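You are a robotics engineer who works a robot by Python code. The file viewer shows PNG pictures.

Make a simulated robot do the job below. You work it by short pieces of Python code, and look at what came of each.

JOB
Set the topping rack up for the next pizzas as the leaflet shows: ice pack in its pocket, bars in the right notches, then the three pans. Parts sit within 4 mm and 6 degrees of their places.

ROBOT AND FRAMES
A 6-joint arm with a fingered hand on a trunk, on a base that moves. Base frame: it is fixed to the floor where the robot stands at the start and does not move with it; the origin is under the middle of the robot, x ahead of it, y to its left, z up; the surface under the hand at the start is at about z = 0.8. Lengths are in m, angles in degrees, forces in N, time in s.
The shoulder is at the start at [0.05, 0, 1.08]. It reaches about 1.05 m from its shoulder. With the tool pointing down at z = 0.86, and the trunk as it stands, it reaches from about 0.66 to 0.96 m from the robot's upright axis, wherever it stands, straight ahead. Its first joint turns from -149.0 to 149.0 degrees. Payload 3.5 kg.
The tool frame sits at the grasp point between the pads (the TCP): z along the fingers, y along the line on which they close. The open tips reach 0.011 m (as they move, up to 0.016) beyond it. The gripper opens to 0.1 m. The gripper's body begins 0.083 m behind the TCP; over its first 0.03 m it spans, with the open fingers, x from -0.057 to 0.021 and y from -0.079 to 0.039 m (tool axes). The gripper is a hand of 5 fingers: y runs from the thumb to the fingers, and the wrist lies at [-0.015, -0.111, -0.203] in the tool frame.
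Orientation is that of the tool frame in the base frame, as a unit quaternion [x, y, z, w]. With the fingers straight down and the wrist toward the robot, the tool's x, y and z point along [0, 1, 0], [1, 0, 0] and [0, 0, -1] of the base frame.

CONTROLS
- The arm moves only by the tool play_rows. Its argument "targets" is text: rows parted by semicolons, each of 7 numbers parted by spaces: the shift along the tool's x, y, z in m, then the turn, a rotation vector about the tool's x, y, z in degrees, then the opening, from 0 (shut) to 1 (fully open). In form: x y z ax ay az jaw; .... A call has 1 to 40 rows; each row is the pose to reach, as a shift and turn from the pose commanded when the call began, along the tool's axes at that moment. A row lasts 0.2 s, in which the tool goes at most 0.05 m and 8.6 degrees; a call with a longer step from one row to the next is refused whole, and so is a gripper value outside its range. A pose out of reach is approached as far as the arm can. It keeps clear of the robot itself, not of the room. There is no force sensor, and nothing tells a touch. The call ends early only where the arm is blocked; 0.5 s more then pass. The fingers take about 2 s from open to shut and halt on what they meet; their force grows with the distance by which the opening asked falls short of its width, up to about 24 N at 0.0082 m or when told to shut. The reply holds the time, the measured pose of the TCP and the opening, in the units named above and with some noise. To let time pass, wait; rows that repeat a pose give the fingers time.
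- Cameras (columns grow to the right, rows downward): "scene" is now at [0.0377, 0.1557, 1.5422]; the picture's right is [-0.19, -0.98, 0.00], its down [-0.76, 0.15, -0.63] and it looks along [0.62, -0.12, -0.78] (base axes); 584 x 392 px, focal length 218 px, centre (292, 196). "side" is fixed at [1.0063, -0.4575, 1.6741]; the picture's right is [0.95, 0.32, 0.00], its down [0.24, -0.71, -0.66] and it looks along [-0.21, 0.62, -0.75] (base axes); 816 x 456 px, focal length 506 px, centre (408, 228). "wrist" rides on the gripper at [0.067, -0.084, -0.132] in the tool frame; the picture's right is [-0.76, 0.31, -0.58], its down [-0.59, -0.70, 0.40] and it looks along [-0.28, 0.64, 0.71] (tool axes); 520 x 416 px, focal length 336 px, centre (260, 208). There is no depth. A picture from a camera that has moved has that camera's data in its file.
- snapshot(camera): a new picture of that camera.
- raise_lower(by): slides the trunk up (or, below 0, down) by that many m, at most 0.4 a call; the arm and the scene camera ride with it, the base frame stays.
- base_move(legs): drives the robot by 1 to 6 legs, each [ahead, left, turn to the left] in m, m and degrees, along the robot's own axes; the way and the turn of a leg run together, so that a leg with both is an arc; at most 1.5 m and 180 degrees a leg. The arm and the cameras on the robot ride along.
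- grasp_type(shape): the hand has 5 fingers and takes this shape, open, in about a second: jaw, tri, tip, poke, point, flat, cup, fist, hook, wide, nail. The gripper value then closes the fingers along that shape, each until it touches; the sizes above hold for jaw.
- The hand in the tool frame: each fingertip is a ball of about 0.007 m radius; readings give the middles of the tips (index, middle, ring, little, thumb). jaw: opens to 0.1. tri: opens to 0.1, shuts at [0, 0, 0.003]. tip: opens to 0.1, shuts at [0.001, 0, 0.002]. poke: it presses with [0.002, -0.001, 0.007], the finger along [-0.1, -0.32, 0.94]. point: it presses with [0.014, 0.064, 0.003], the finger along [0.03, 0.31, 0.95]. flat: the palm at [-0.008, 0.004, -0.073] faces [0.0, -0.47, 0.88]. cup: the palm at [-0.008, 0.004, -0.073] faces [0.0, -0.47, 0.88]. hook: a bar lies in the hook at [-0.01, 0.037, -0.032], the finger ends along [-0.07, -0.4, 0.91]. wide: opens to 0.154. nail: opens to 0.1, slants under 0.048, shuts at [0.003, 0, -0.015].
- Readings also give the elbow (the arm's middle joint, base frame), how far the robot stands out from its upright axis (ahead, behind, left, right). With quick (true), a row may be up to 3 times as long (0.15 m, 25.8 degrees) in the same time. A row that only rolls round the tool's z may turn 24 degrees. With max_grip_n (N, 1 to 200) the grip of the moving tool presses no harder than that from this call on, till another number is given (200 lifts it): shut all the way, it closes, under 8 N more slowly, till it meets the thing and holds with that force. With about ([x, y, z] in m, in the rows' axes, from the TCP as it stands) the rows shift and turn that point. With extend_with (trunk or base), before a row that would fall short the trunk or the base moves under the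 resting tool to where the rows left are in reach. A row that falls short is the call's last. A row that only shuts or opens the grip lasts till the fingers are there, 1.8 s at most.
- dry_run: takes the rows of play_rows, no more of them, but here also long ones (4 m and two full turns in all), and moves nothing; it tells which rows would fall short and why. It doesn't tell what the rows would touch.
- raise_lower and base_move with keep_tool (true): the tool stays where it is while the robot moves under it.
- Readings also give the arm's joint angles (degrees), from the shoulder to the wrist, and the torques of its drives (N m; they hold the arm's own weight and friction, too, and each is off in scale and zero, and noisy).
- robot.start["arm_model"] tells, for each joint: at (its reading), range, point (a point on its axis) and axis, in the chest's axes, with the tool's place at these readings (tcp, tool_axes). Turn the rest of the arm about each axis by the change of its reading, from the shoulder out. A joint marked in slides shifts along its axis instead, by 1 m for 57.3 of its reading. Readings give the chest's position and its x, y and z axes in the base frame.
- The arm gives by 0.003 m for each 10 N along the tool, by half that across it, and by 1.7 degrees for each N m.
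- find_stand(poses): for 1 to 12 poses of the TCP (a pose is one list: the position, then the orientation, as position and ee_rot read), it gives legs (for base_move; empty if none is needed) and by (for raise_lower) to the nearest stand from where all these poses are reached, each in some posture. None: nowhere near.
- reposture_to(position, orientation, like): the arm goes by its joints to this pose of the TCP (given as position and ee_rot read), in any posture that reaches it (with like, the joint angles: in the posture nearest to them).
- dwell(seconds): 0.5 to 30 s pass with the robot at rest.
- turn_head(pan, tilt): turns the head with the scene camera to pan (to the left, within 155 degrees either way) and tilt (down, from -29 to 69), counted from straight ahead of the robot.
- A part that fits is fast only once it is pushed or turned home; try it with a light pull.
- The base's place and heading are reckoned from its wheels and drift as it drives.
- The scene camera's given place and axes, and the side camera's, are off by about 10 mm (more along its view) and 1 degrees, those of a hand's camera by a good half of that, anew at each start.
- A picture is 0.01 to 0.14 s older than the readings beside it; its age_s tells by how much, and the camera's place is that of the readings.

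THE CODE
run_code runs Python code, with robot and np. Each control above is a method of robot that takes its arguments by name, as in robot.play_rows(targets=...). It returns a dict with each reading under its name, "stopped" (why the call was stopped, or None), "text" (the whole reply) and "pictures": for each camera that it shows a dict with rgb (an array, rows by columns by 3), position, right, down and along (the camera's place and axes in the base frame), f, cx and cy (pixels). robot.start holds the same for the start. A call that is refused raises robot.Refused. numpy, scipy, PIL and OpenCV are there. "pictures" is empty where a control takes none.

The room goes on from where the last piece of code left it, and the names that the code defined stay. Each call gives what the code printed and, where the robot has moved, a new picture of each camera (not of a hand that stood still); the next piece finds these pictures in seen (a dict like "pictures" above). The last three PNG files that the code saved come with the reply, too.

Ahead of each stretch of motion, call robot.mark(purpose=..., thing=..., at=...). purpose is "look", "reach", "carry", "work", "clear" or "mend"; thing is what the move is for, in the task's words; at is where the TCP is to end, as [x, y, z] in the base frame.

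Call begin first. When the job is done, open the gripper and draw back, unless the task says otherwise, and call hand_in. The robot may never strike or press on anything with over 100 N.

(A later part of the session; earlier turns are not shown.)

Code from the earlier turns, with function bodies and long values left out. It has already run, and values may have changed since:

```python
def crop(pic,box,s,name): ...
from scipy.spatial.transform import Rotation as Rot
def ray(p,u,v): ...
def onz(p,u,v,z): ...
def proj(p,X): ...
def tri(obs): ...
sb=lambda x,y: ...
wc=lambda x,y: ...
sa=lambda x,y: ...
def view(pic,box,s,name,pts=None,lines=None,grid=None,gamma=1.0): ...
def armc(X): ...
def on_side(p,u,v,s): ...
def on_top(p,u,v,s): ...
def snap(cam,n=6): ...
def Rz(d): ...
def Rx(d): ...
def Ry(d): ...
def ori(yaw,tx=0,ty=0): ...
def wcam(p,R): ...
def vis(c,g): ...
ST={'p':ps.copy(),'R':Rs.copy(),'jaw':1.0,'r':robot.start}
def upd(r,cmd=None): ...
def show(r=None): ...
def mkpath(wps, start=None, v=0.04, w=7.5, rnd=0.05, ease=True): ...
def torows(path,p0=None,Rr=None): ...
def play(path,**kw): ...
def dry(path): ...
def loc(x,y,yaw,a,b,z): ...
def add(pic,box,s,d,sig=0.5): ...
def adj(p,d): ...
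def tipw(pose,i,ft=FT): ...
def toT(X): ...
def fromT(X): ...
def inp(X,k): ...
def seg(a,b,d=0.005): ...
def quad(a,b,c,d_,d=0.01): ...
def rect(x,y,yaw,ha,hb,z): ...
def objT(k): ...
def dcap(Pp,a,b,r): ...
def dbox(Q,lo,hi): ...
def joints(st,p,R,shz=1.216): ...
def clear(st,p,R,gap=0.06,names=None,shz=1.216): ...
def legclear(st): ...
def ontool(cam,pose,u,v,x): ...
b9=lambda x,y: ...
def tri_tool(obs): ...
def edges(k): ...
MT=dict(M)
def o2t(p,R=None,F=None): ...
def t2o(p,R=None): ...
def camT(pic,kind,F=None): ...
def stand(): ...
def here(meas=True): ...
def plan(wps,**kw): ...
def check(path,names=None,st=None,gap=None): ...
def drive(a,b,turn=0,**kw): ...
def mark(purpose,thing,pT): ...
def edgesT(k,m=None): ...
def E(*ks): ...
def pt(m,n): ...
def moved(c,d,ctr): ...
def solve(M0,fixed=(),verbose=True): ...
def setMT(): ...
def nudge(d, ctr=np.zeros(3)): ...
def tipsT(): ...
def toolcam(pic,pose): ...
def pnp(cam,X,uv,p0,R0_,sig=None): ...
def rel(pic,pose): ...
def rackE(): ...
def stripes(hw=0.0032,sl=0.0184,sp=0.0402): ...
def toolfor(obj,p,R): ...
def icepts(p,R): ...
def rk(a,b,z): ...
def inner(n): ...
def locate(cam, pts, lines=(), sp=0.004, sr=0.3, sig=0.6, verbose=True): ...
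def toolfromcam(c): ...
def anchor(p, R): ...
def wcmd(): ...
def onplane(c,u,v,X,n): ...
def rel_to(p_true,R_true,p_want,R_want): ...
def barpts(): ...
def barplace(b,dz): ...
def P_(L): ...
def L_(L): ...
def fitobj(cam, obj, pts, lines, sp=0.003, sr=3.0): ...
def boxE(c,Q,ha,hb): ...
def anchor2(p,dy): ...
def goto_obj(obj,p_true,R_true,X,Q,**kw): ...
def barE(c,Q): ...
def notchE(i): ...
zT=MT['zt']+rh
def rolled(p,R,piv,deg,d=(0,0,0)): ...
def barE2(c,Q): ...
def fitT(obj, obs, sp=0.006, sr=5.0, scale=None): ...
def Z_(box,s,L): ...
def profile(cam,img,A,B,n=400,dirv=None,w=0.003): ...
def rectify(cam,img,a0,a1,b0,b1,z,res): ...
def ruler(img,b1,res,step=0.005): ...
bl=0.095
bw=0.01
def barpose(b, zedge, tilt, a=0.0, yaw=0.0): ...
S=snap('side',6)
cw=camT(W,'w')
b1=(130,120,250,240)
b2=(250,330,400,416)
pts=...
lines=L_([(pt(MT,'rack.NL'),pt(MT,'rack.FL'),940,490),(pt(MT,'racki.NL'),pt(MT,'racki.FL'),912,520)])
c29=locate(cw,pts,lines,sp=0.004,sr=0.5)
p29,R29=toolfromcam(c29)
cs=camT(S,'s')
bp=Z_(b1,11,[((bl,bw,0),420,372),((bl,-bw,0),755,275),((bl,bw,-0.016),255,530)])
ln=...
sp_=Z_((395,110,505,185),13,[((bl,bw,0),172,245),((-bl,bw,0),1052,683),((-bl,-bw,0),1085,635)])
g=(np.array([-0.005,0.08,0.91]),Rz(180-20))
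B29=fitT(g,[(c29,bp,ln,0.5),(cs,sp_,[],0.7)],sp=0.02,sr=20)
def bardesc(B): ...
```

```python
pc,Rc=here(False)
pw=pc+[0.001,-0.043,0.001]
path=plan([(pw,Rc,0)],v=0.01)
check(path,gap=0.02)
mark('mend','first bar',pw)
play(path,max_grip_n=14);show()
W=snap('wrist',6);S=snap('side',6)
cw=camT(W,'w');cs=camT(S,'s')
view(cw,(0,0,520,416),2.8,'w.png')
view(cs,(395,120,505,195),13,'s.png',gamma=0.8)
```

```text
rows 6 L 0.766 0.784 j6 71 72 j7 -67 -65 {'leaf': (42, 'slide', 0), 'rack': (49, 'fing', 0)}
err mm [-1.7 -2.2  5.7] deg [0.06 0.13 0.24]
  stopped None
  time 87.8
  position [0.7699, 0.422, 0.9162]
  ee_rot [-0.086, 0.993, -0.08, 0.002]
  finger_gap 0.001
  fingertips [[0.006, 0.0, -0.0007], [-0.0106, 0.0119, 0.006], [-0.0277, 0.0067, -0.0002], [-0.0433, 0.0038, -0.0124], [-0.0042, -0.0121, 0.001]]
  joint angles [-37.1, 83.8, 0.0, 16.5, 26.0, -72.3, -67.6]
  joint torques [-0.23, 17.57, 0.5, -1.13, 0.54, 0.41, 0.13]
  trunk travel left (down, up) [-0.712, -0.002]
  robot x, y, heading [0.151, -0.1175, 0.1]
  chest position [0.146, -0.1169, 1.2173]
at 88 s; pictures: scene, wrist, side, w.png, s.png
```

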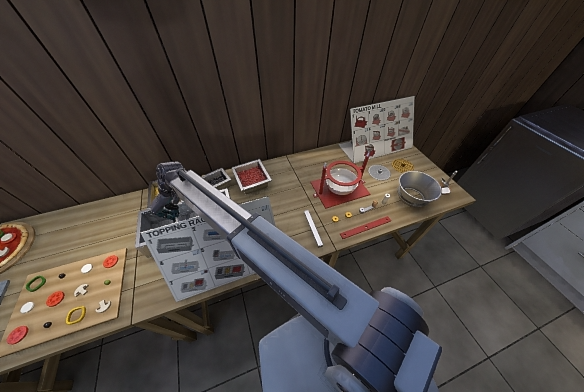

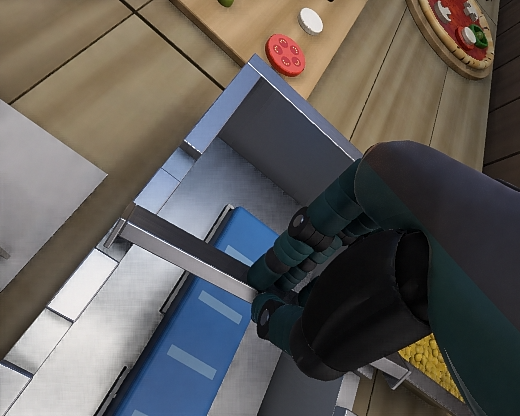

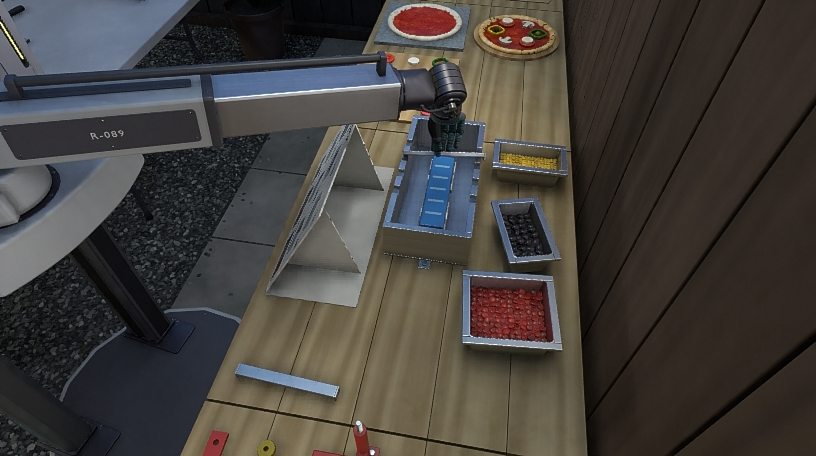

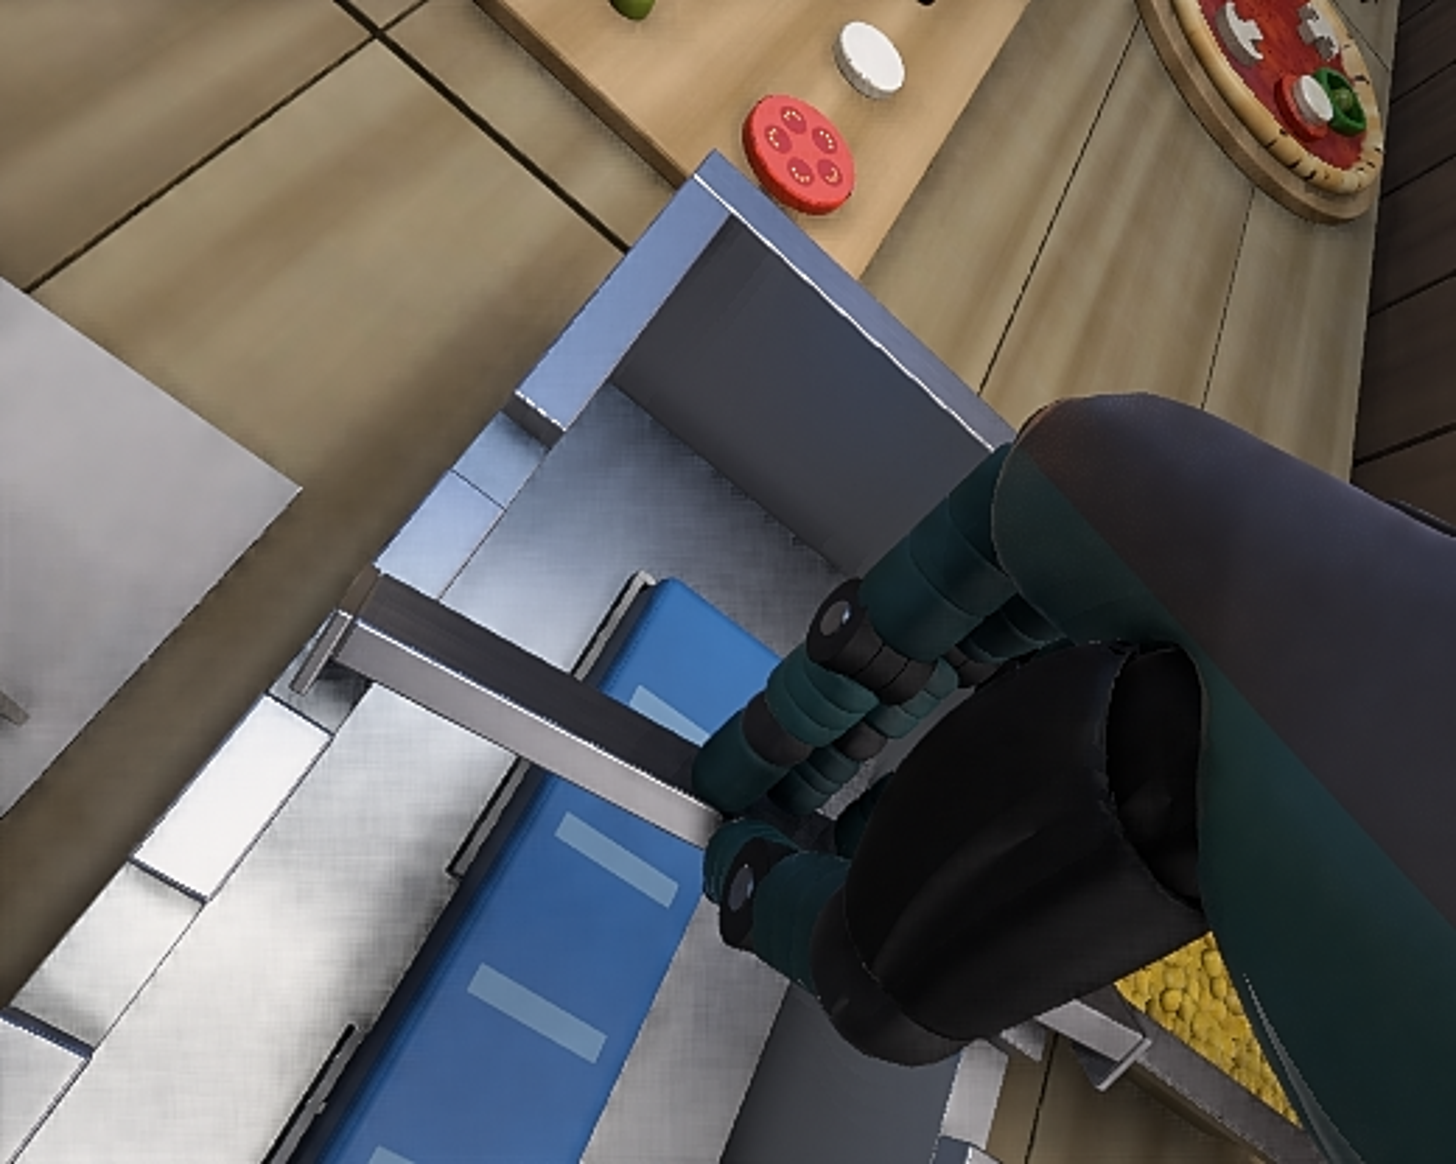

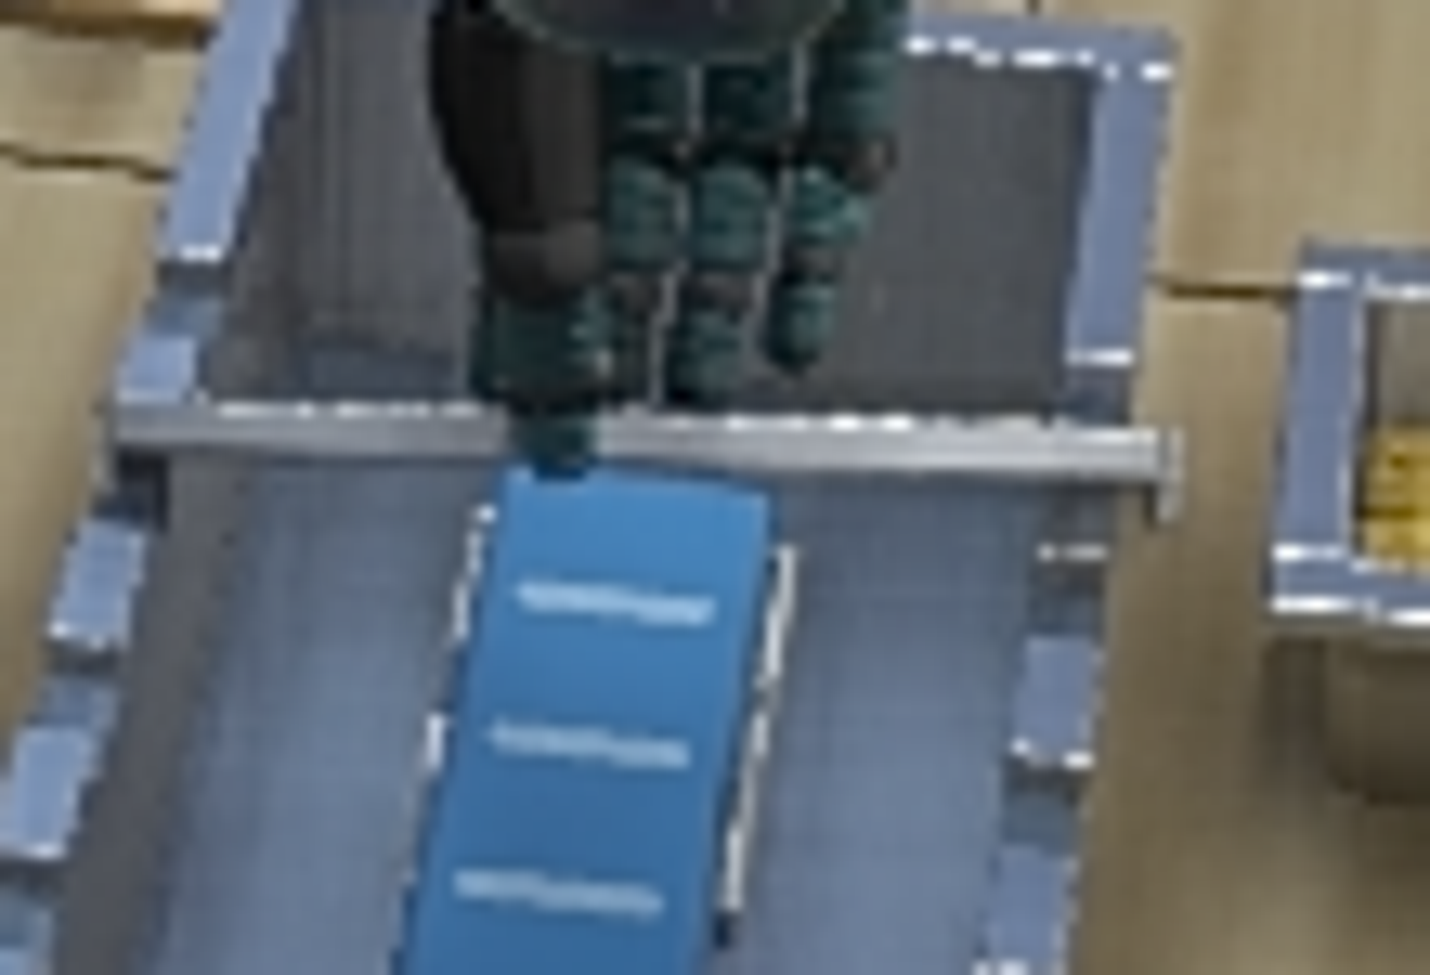

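```python
b1=(85,170,185,270);b2=(325,335,435,416)
view(cw,b1,13,'w1.png',gamma=0.7)
view(cw,b2,12,'w2.png',gamma=0.7)
view(cw,(215,240,335,340),11,'w3.png',gamma=0.5)
```

```text
at 88 s; pictures: w1.png, w2.png, w3.png
```

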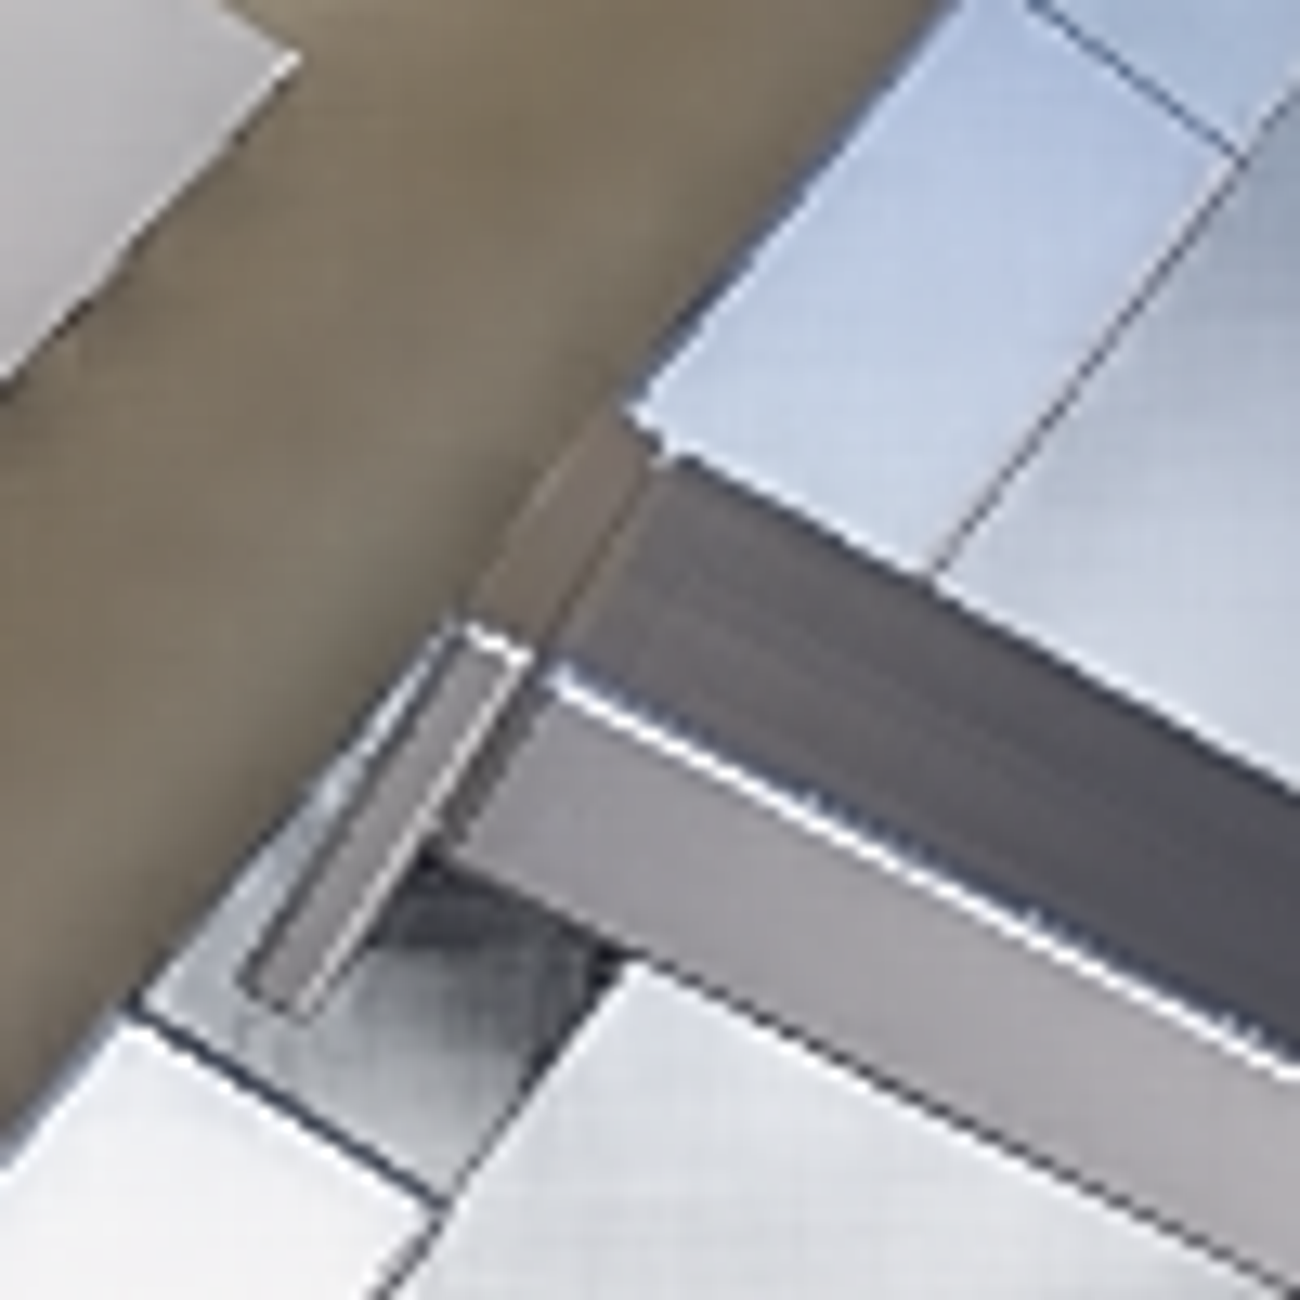

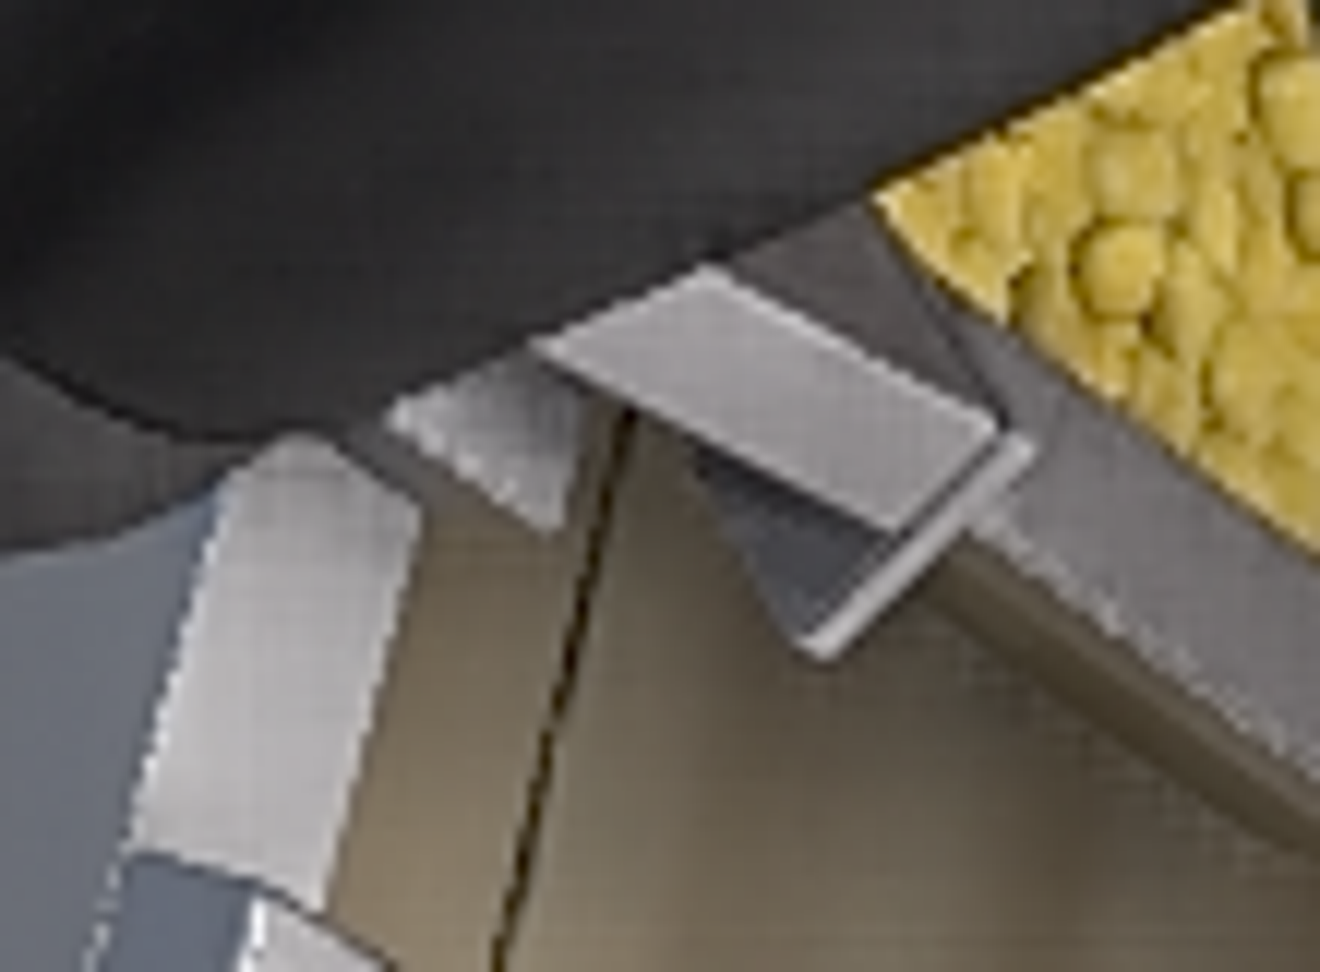

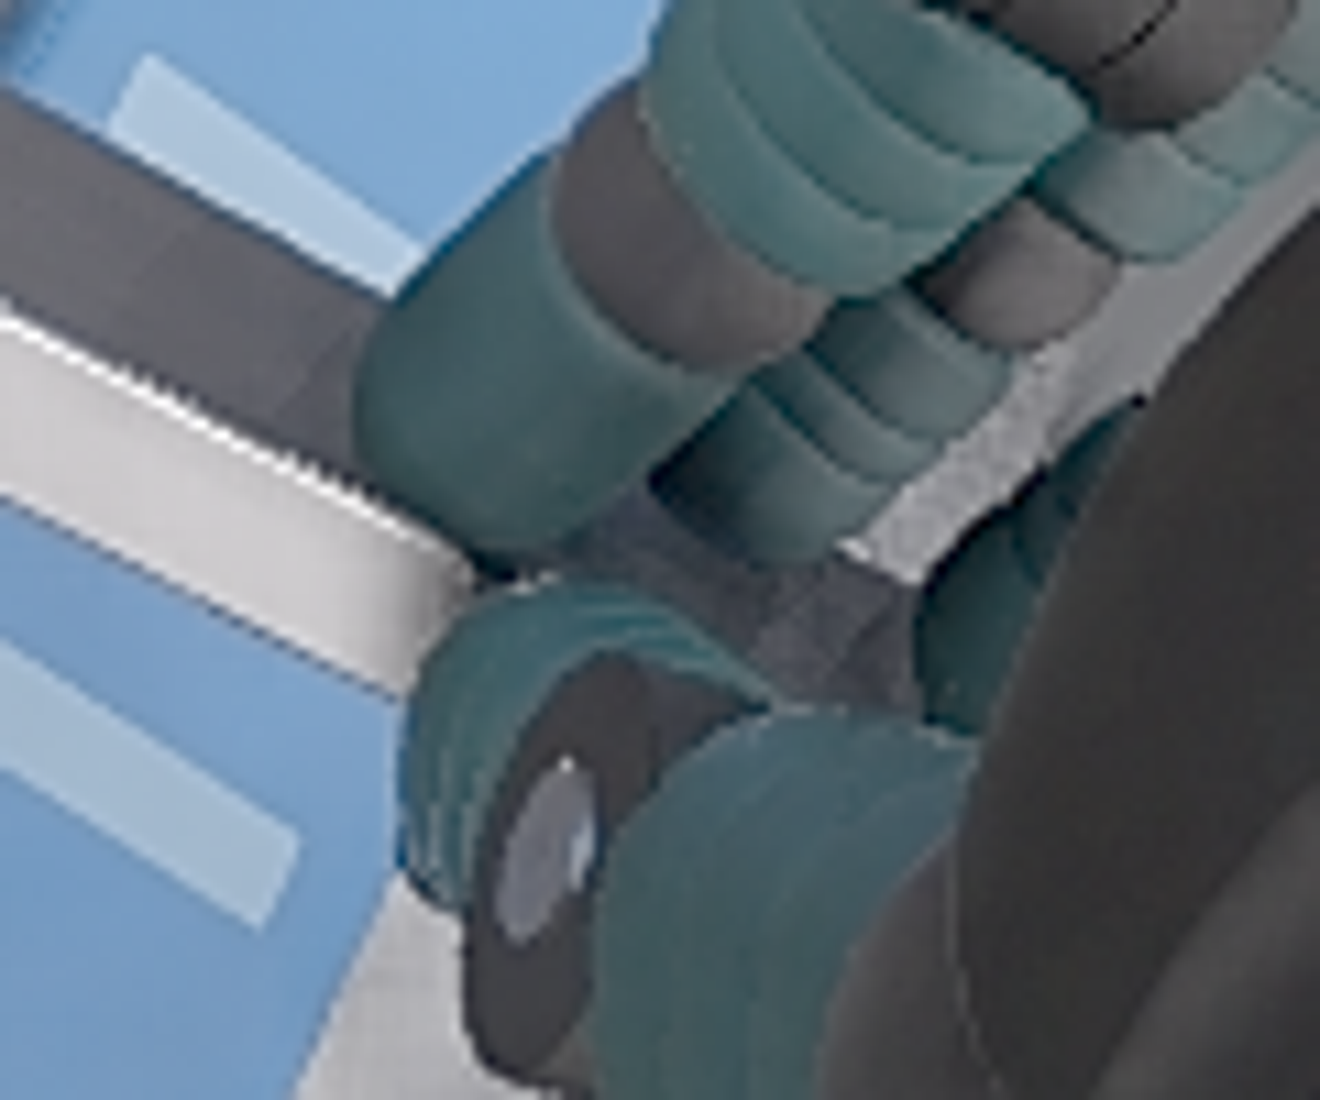

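```python
pts=P_([(pt(MT,'rack.NL'),715,150),(pt(MT,'racki.NL'),733,214),(pt(MT,'tn.0'),516,392),(inner('tn.0'),566,431),(pt(MT,'tn.1'),451,469),(inner('tn.1'),505,509),(pt(MT,'tn.4'),129,858),(inner('tn.4'),206,900),(inner('tn.5'),92,1051)])+Z_(b1,13,[(pt(MT,'tn.3'),128,1005),(inner('tn.3'),445,1212)])+Z_(b2,12,[(pt(MT,'tf.2'),562,532),(inner('tf.2'),385,418),(inner('tf.3'),258,900)])
lines=L_([(pt(MT,'rack.NL'),pt(MT,'rack.FL'),1010,432),(pt(MT,'racki.NL'),pt(MT,'racki.FL'),993,450)])
c30=locate(cw,pts,lines,sp=0.004,sr=0.5);p30,R30=toolfromcam(c30);print(p30,here()[0],here(False)[0],np.degrees(Rot.from_matrix(R30@here(False)[1].T).as_rotvec()))
bp=Z_(b1,13,[((bl,bw,0),462,620),((bl,bw,-0.016),238,985)])+Z_(b2,12,[((-bl,bw,0),1038,450),((-bl,bw,-0.016),828,662)])
ln=Z_(b1,13,[((bl,bw,0),(-bl,bw,0),1295,1072),((bl,-bw,0),(-bl,-bw,0),690,455),((bl,-bw,0),(-bl,-bw,0),1298,795),((bl,bw,-0.008),(-bl,bw,-0.008),1295,1295),((bl,bw,-0.008),(-bl,bw,-0.008),445,855)])+Z_(b2,12,[((bl,bw,0),(-bl,bw,0),710,265),((bl,bw,-0.008),(-bl,bw,-0.008),895,530)])
sp_=Z_((395,120,505,195),13,[((bl,bw,0),108,402),((-bl,bw,0),1185,430),((-bl,bw,-0.016),1178,520)])
g=(np.array([0.005,0.04,0.91]),Rz(6)@Rx(-55)@Rz(180))
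B30=fitT(g,[(c30,bp,ln,0.5),(cs,sp_,[],0.9)],sp=0.02,sr=20)
bardesc(B30)
view(c30,(0,0,520,416),2.8,'w.png',lines=rackE()+barE2(*B30))
view(cs,(395,120,505,195),13,'s.png',lines=barE2(*B30),gamma=0.8)
print([np.round(B30[1].T@(p30+R30@np.array(t)-B30[0]),4) for t in ST['r']['fingertips']])
def section(B,xs=(0.095,0.085,0,-0.085,-0.095)):
    q,Q=B
    for x in xs: print('x',x,' '.join('%s(a %.1f b %.1f z %.1f)'%(n,*((q+Q@[x,y,z]-[0,0,zT])*1000)) for n,y,z in(('TL',-bw,0),('TR',bw,0),('BR',bw,-0.01),('BL',-bw,-0.01))))
section(B30)
```

```text
shift mm [ 2.9  0.2 -4. ] turn [0.28 0.15 0.43] rms 0.81 sd [0.6 0.5 0.6]
[ 0.1 -0.2  0.1 -0.3 -1.5  0.4 -0.6  1.4 -0.5 -0.5  0.6  0.6 -1.  -1.   0.9  0.8  0.8  0.5 -0.3 -1.2  0.7 -0.7 -0.3  1.4 -0.2  0.7  0.2 -1.1  1.5 -0.7]
[-0.0113  0.0435  0.913 ] [-0.0149  0.0421  0.9162] [-0.0129  0.044   0.9105] [0.3324 0.2909 0.7005]
sd [0.1 0.3 0.8] [0.74 0.24 0.52] scale [0. 0.] [0. 0.] [ 0.   0.6 -0.  -0.2  0.6  0.   0.1 -1.3  0.9 -0.7 -0.1  0.6 -0.1 -1.4 -0.5 -0.6 -0.9 -1.  -0.2 -0.8 -0.1]
centre [0.0037 0.0455 0.9074] yaw 6.76 pitch(near up) -0.28 roll(left low) 44.53
near tab bottom L/R [-0.0901  0.0302 -0.0048] [-0.0885  0.0161  0.0093] under L/R [-0.0807  0.0356 -0.0004] [-0.0791  0.0214  0.0136]
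far tab bottom L/R [ 0.0986  0.0526 -0.0038] [0.1002 0.0384 0.0102] under L/R [0.0881 0.0556 0.0004] [0.0897 0.0414 0.0144]
[array([0.021 , 0.0042, 0.0049]), array([ 0.0036, -0.0084,  0.005 ]), array([-0.0131,  0.0004,  0.0057]), array([-0.0288,  0.0108,  0.0126]), array([ 0.0121,  0.0136, -0.0043])]
x 0.095 TL(a -91.5 b 41.4 z 6.7) TR(a -89.9 b 27.2 z 20.7) BR(a -89.0 b 20.2 z 13.5) BL(a -90.6 b 34.4 z -0.5)
x 0.085 TL(a -81.5 b 42.6 z 6.7) TR(a -79.9 b 28.4 z 20.7) BR(a -79.1 b 21.4 z 13.6) BL(a -80.7 b 35.6 z -0.4)
x 0 TL(a 2.9 b 52.6 z 7.1) TR(a 4.5 b 38.4 z 21.1) BR(a 5.3 b 31.4 z 14.0) BL(a 3.7 b 45.6 z -0.0)
x -0.085 TL(a 87.3 b 62.6 z 7.5) TR(a 88.9 b 48.4 z 21.6) BR(a 89.7 b 41.4 z 14.4) BL(a 88.1 b 55.6 z 0.4)
x -0.095 TL(a 97.2 b 63.7 z 7.6) TR(a 98.8 b 49.6 z 21.6) BR(a 99.7 b 42.6 z 14.5) BL(a 98.1 b 56.8 z 0.5)
at 88 s; pictures: w.png, s.png
```

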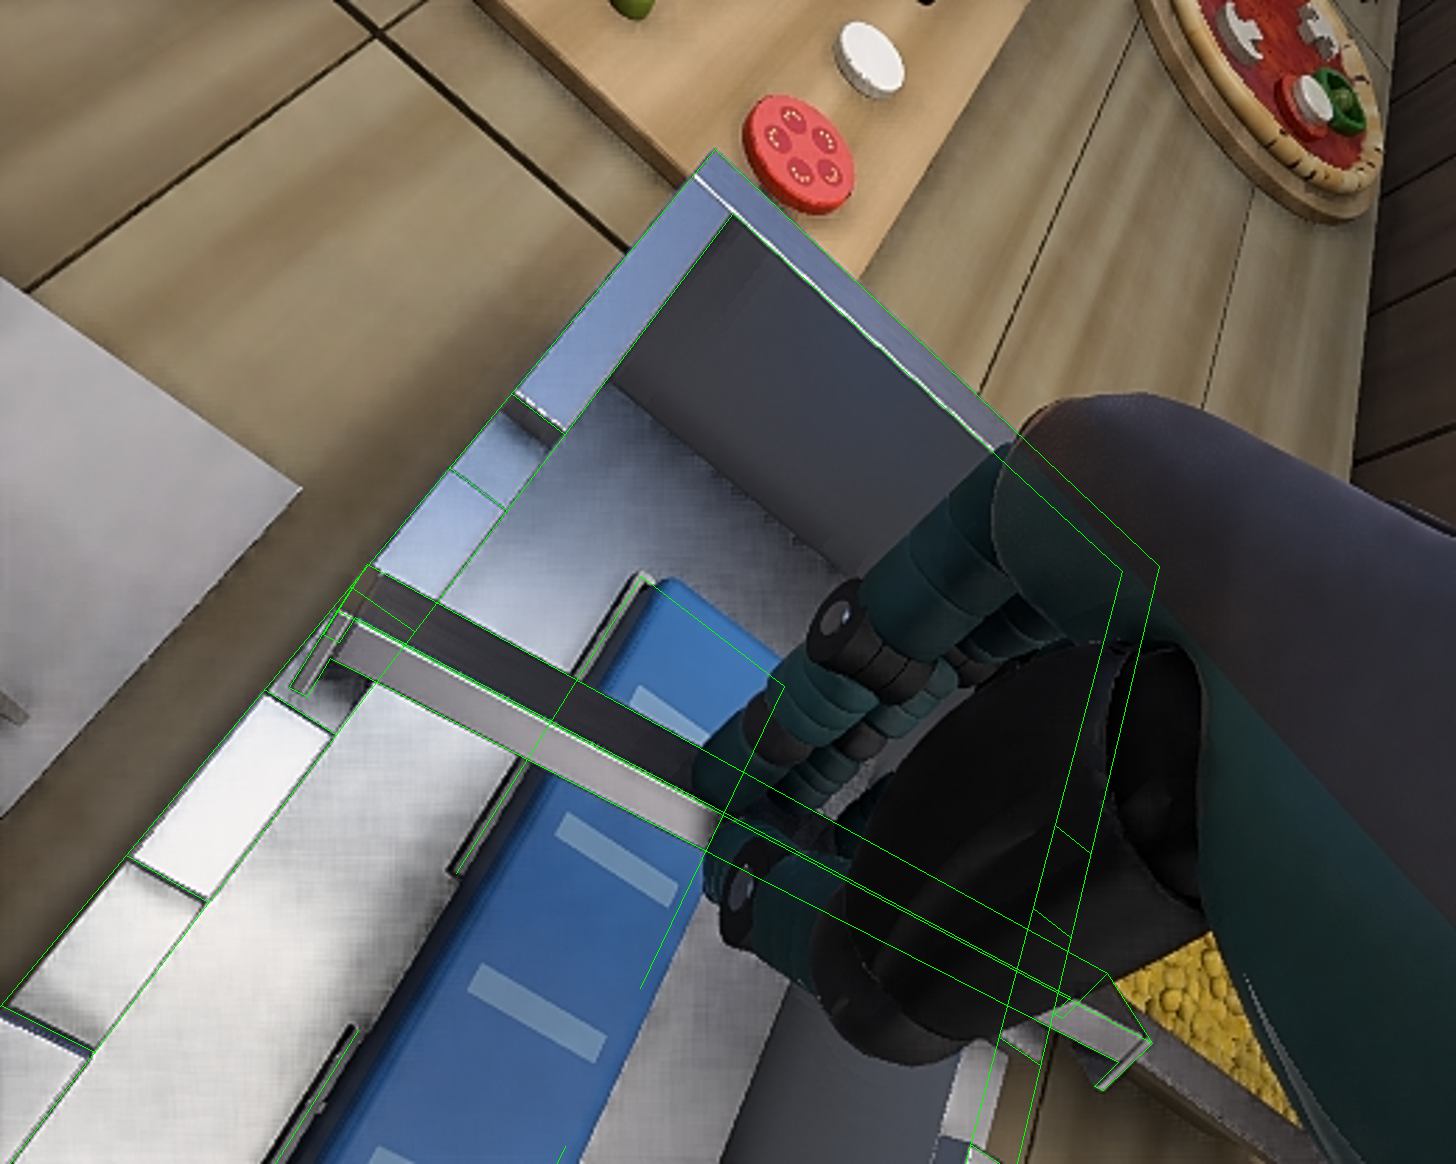

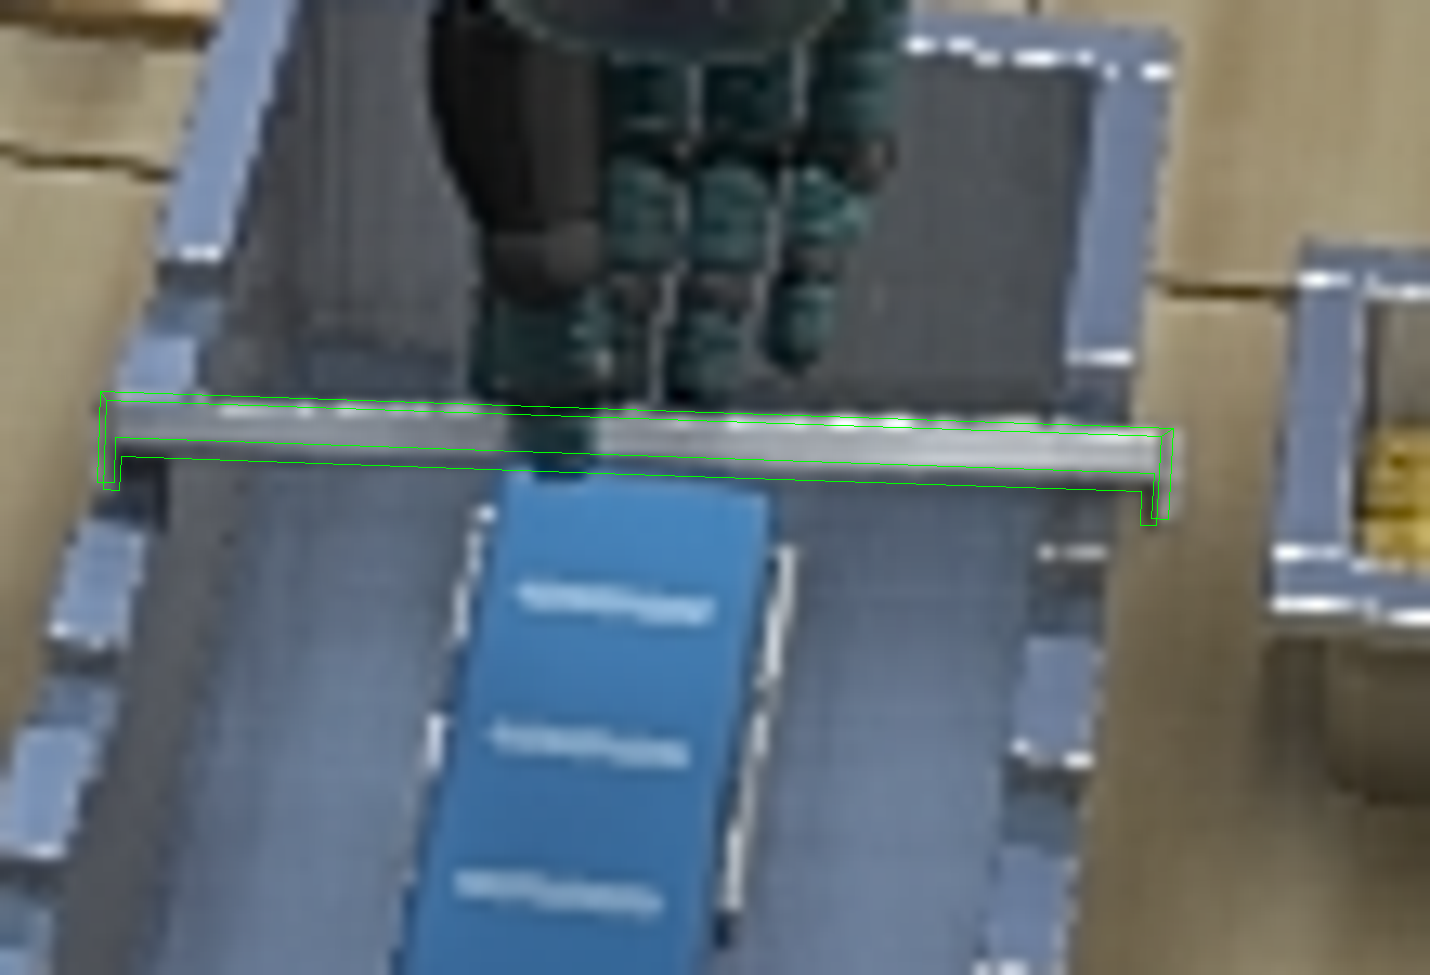

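```python
pc,Rc=here(False)
path=[(t2o(pc+[0,0,dz],Rc)+(j,)) for dz,j in((0.002,0.08),(0.004,0.18),(0.006,0.29),(0.007,0.40),(0.007,0.5),(0.007,0.5))]
mark('mend','first bar',pc+[0,0,0.007])
play(path);show()
W=snap('wrist',6);S=snap('side',6)
cw=camT(W,'w');cs=camT(S,'s')
view(cw,(0,0,520,416),2.8,'w.png')
view(cs,(395,120,505,195),13,'s.png',gamma=0.8)
```

```text
err mm [-1.5 -1.5  3.2] deg [-0.05  0.1   0.01]
  stopped None
  time 90.1
  position [0.7701, 0.4227, 0.9207]
  ee_rot [-0.084, 0.993, -0.081, 0.002]
  finger_gap 0.0523
  fingertips [[0.0063, 0.0317, 0.0038], [-0.0106, 0.0326, 0.0036], [-0.0273, 0.0324, 0.0014], [-0.042, 0.0332, -0.0122], [0.0002, -0.0324, 0.0028]]
  joint angles [-37.2, 84.1, 0.0, 16.4, 25.9, -72.6, -67.3]
  joint torques [0.34, 20.88, 0.05, -2.74, 0.67, 0.27, 0.11]
  trunk travel left (down, up) [-0.712, -0.002]
  robot x, y, heading [0.151, -0.1175, 0.1]
  chest position [0.1462, -0.1165, 1.2174]
at 90 s; pictures: scene, wrist, side, w.png, s.png
```

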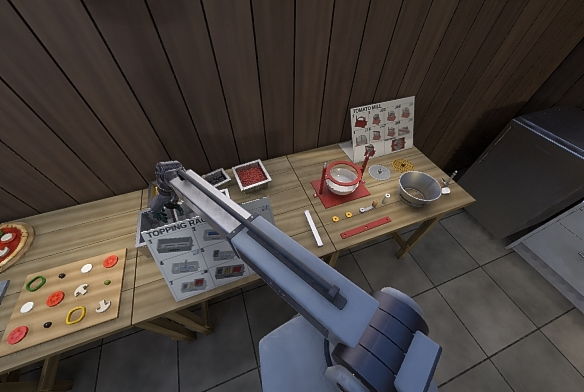

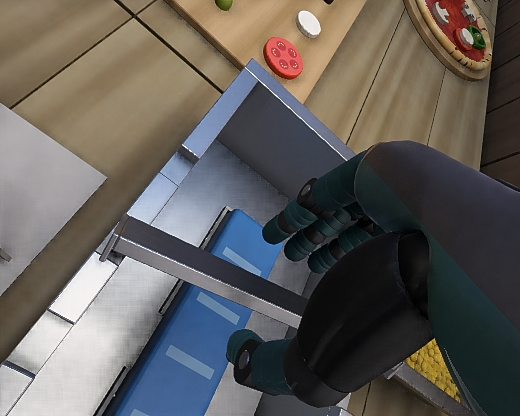

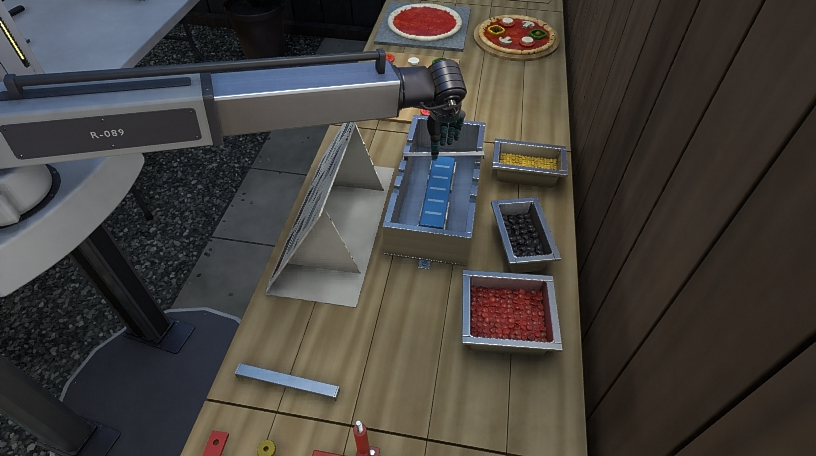

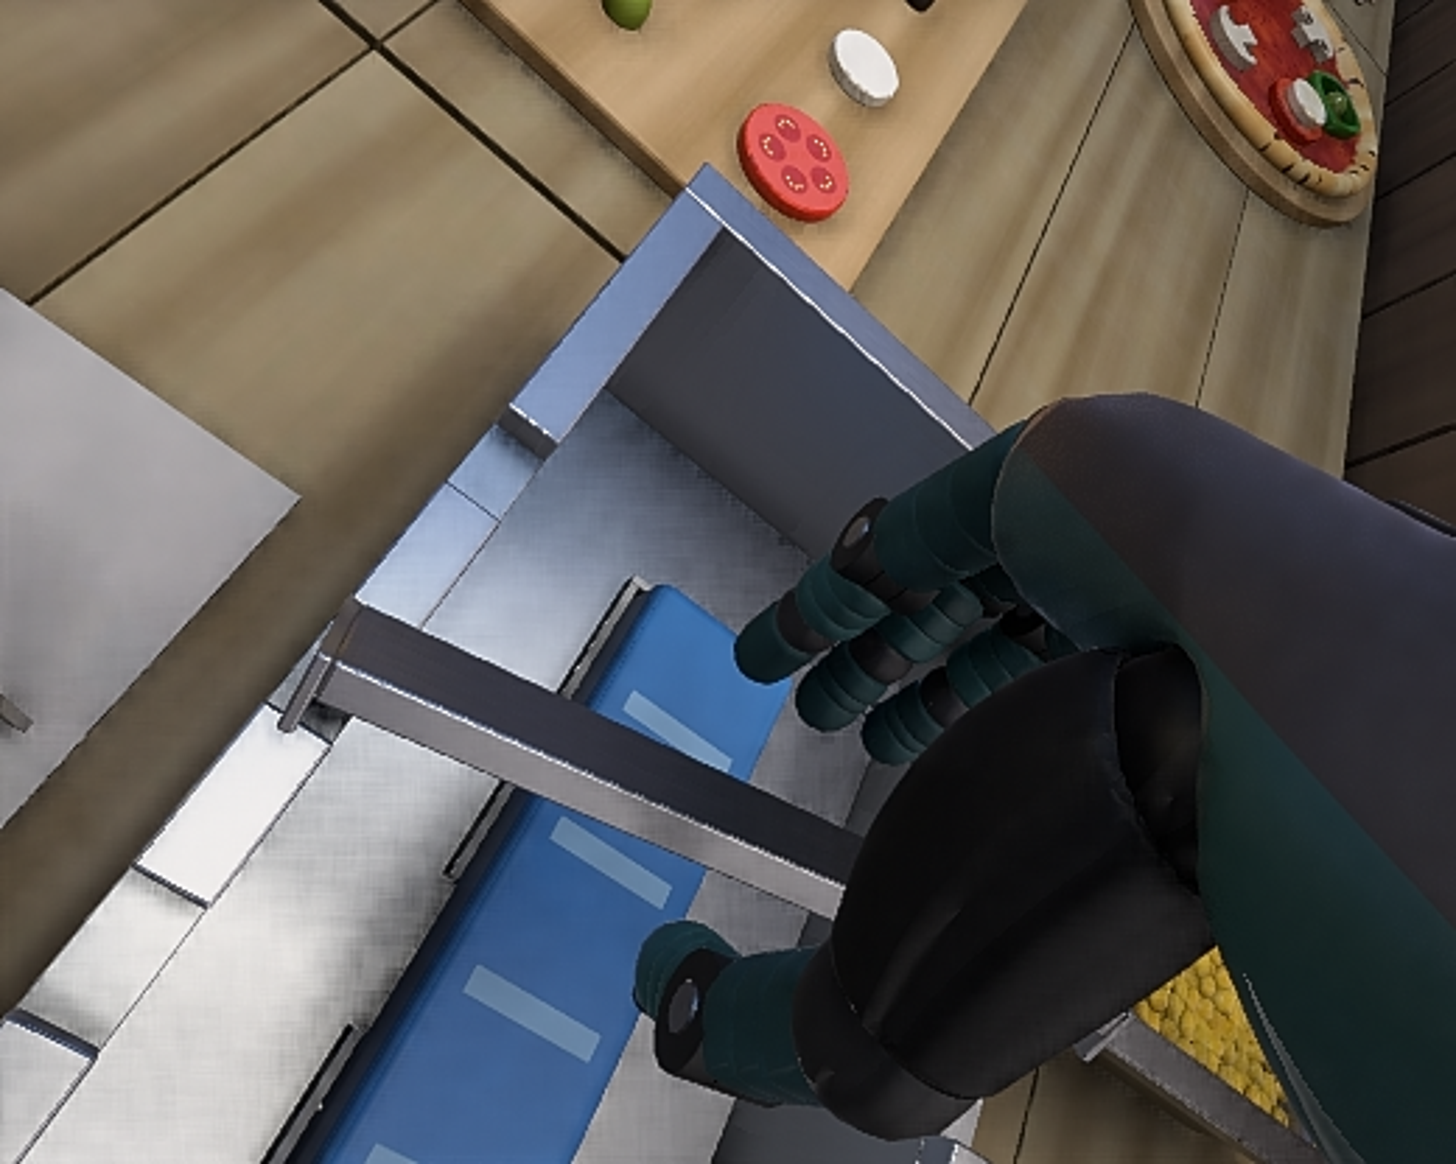

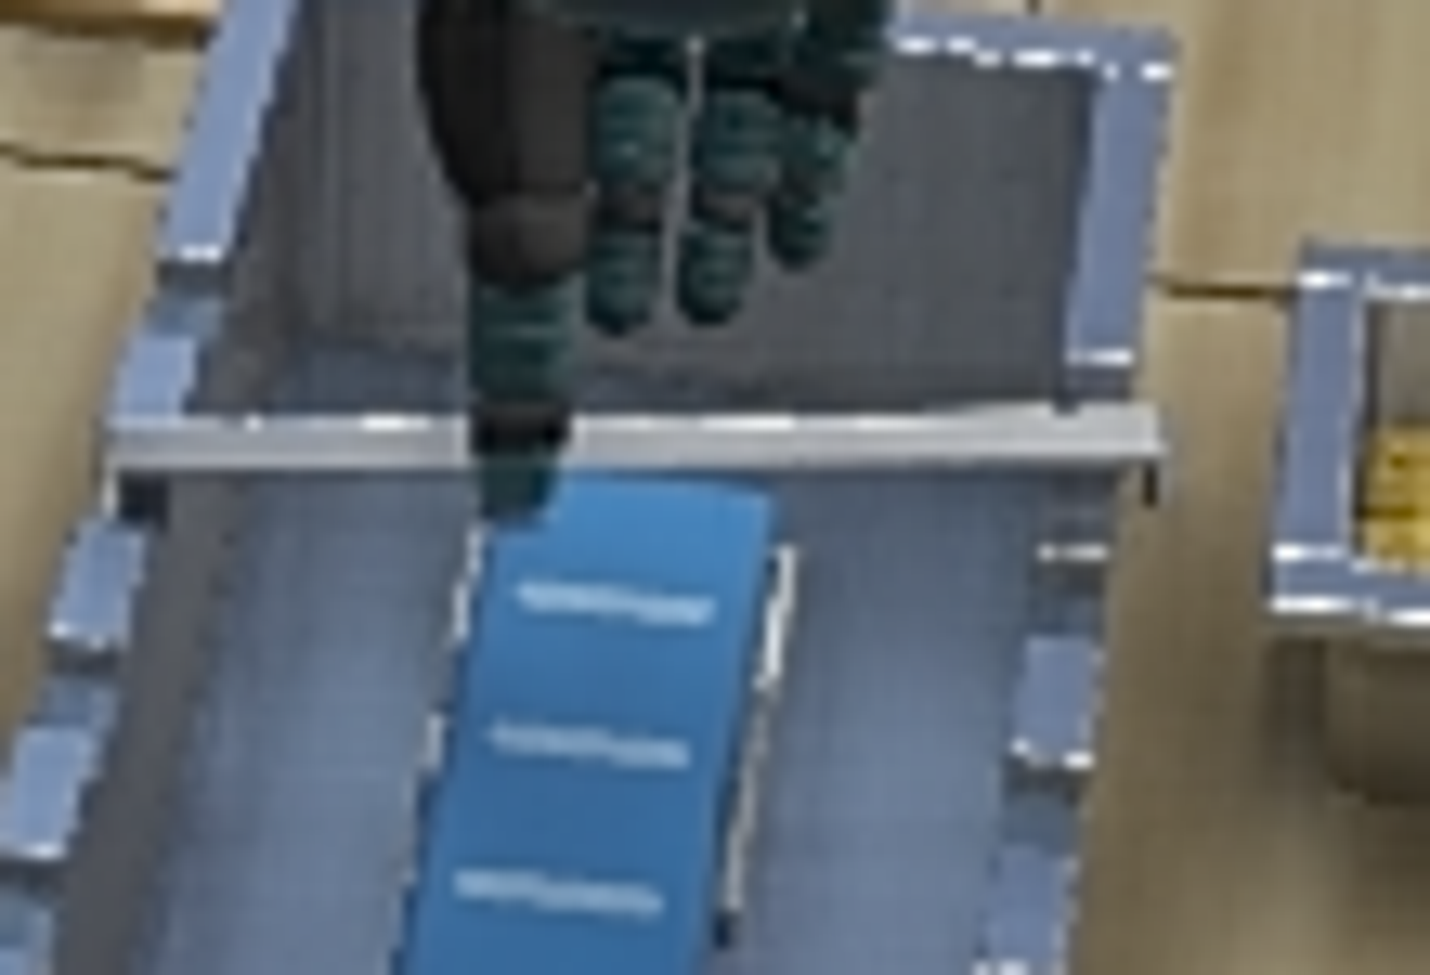

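```python
b1=(75,190,175,290);b2=(335,335,435,416)
view(cw,b1,13,'w1.png',gamma=0.7)
view(cw,b2,13,'w2.png',gamma=0.7)
view(cw,(215,255,315,345),12,'w3.png',gamma=0.6)
```

```text
at 90 s; pictures: w1.png, w2.png, w3.png
```

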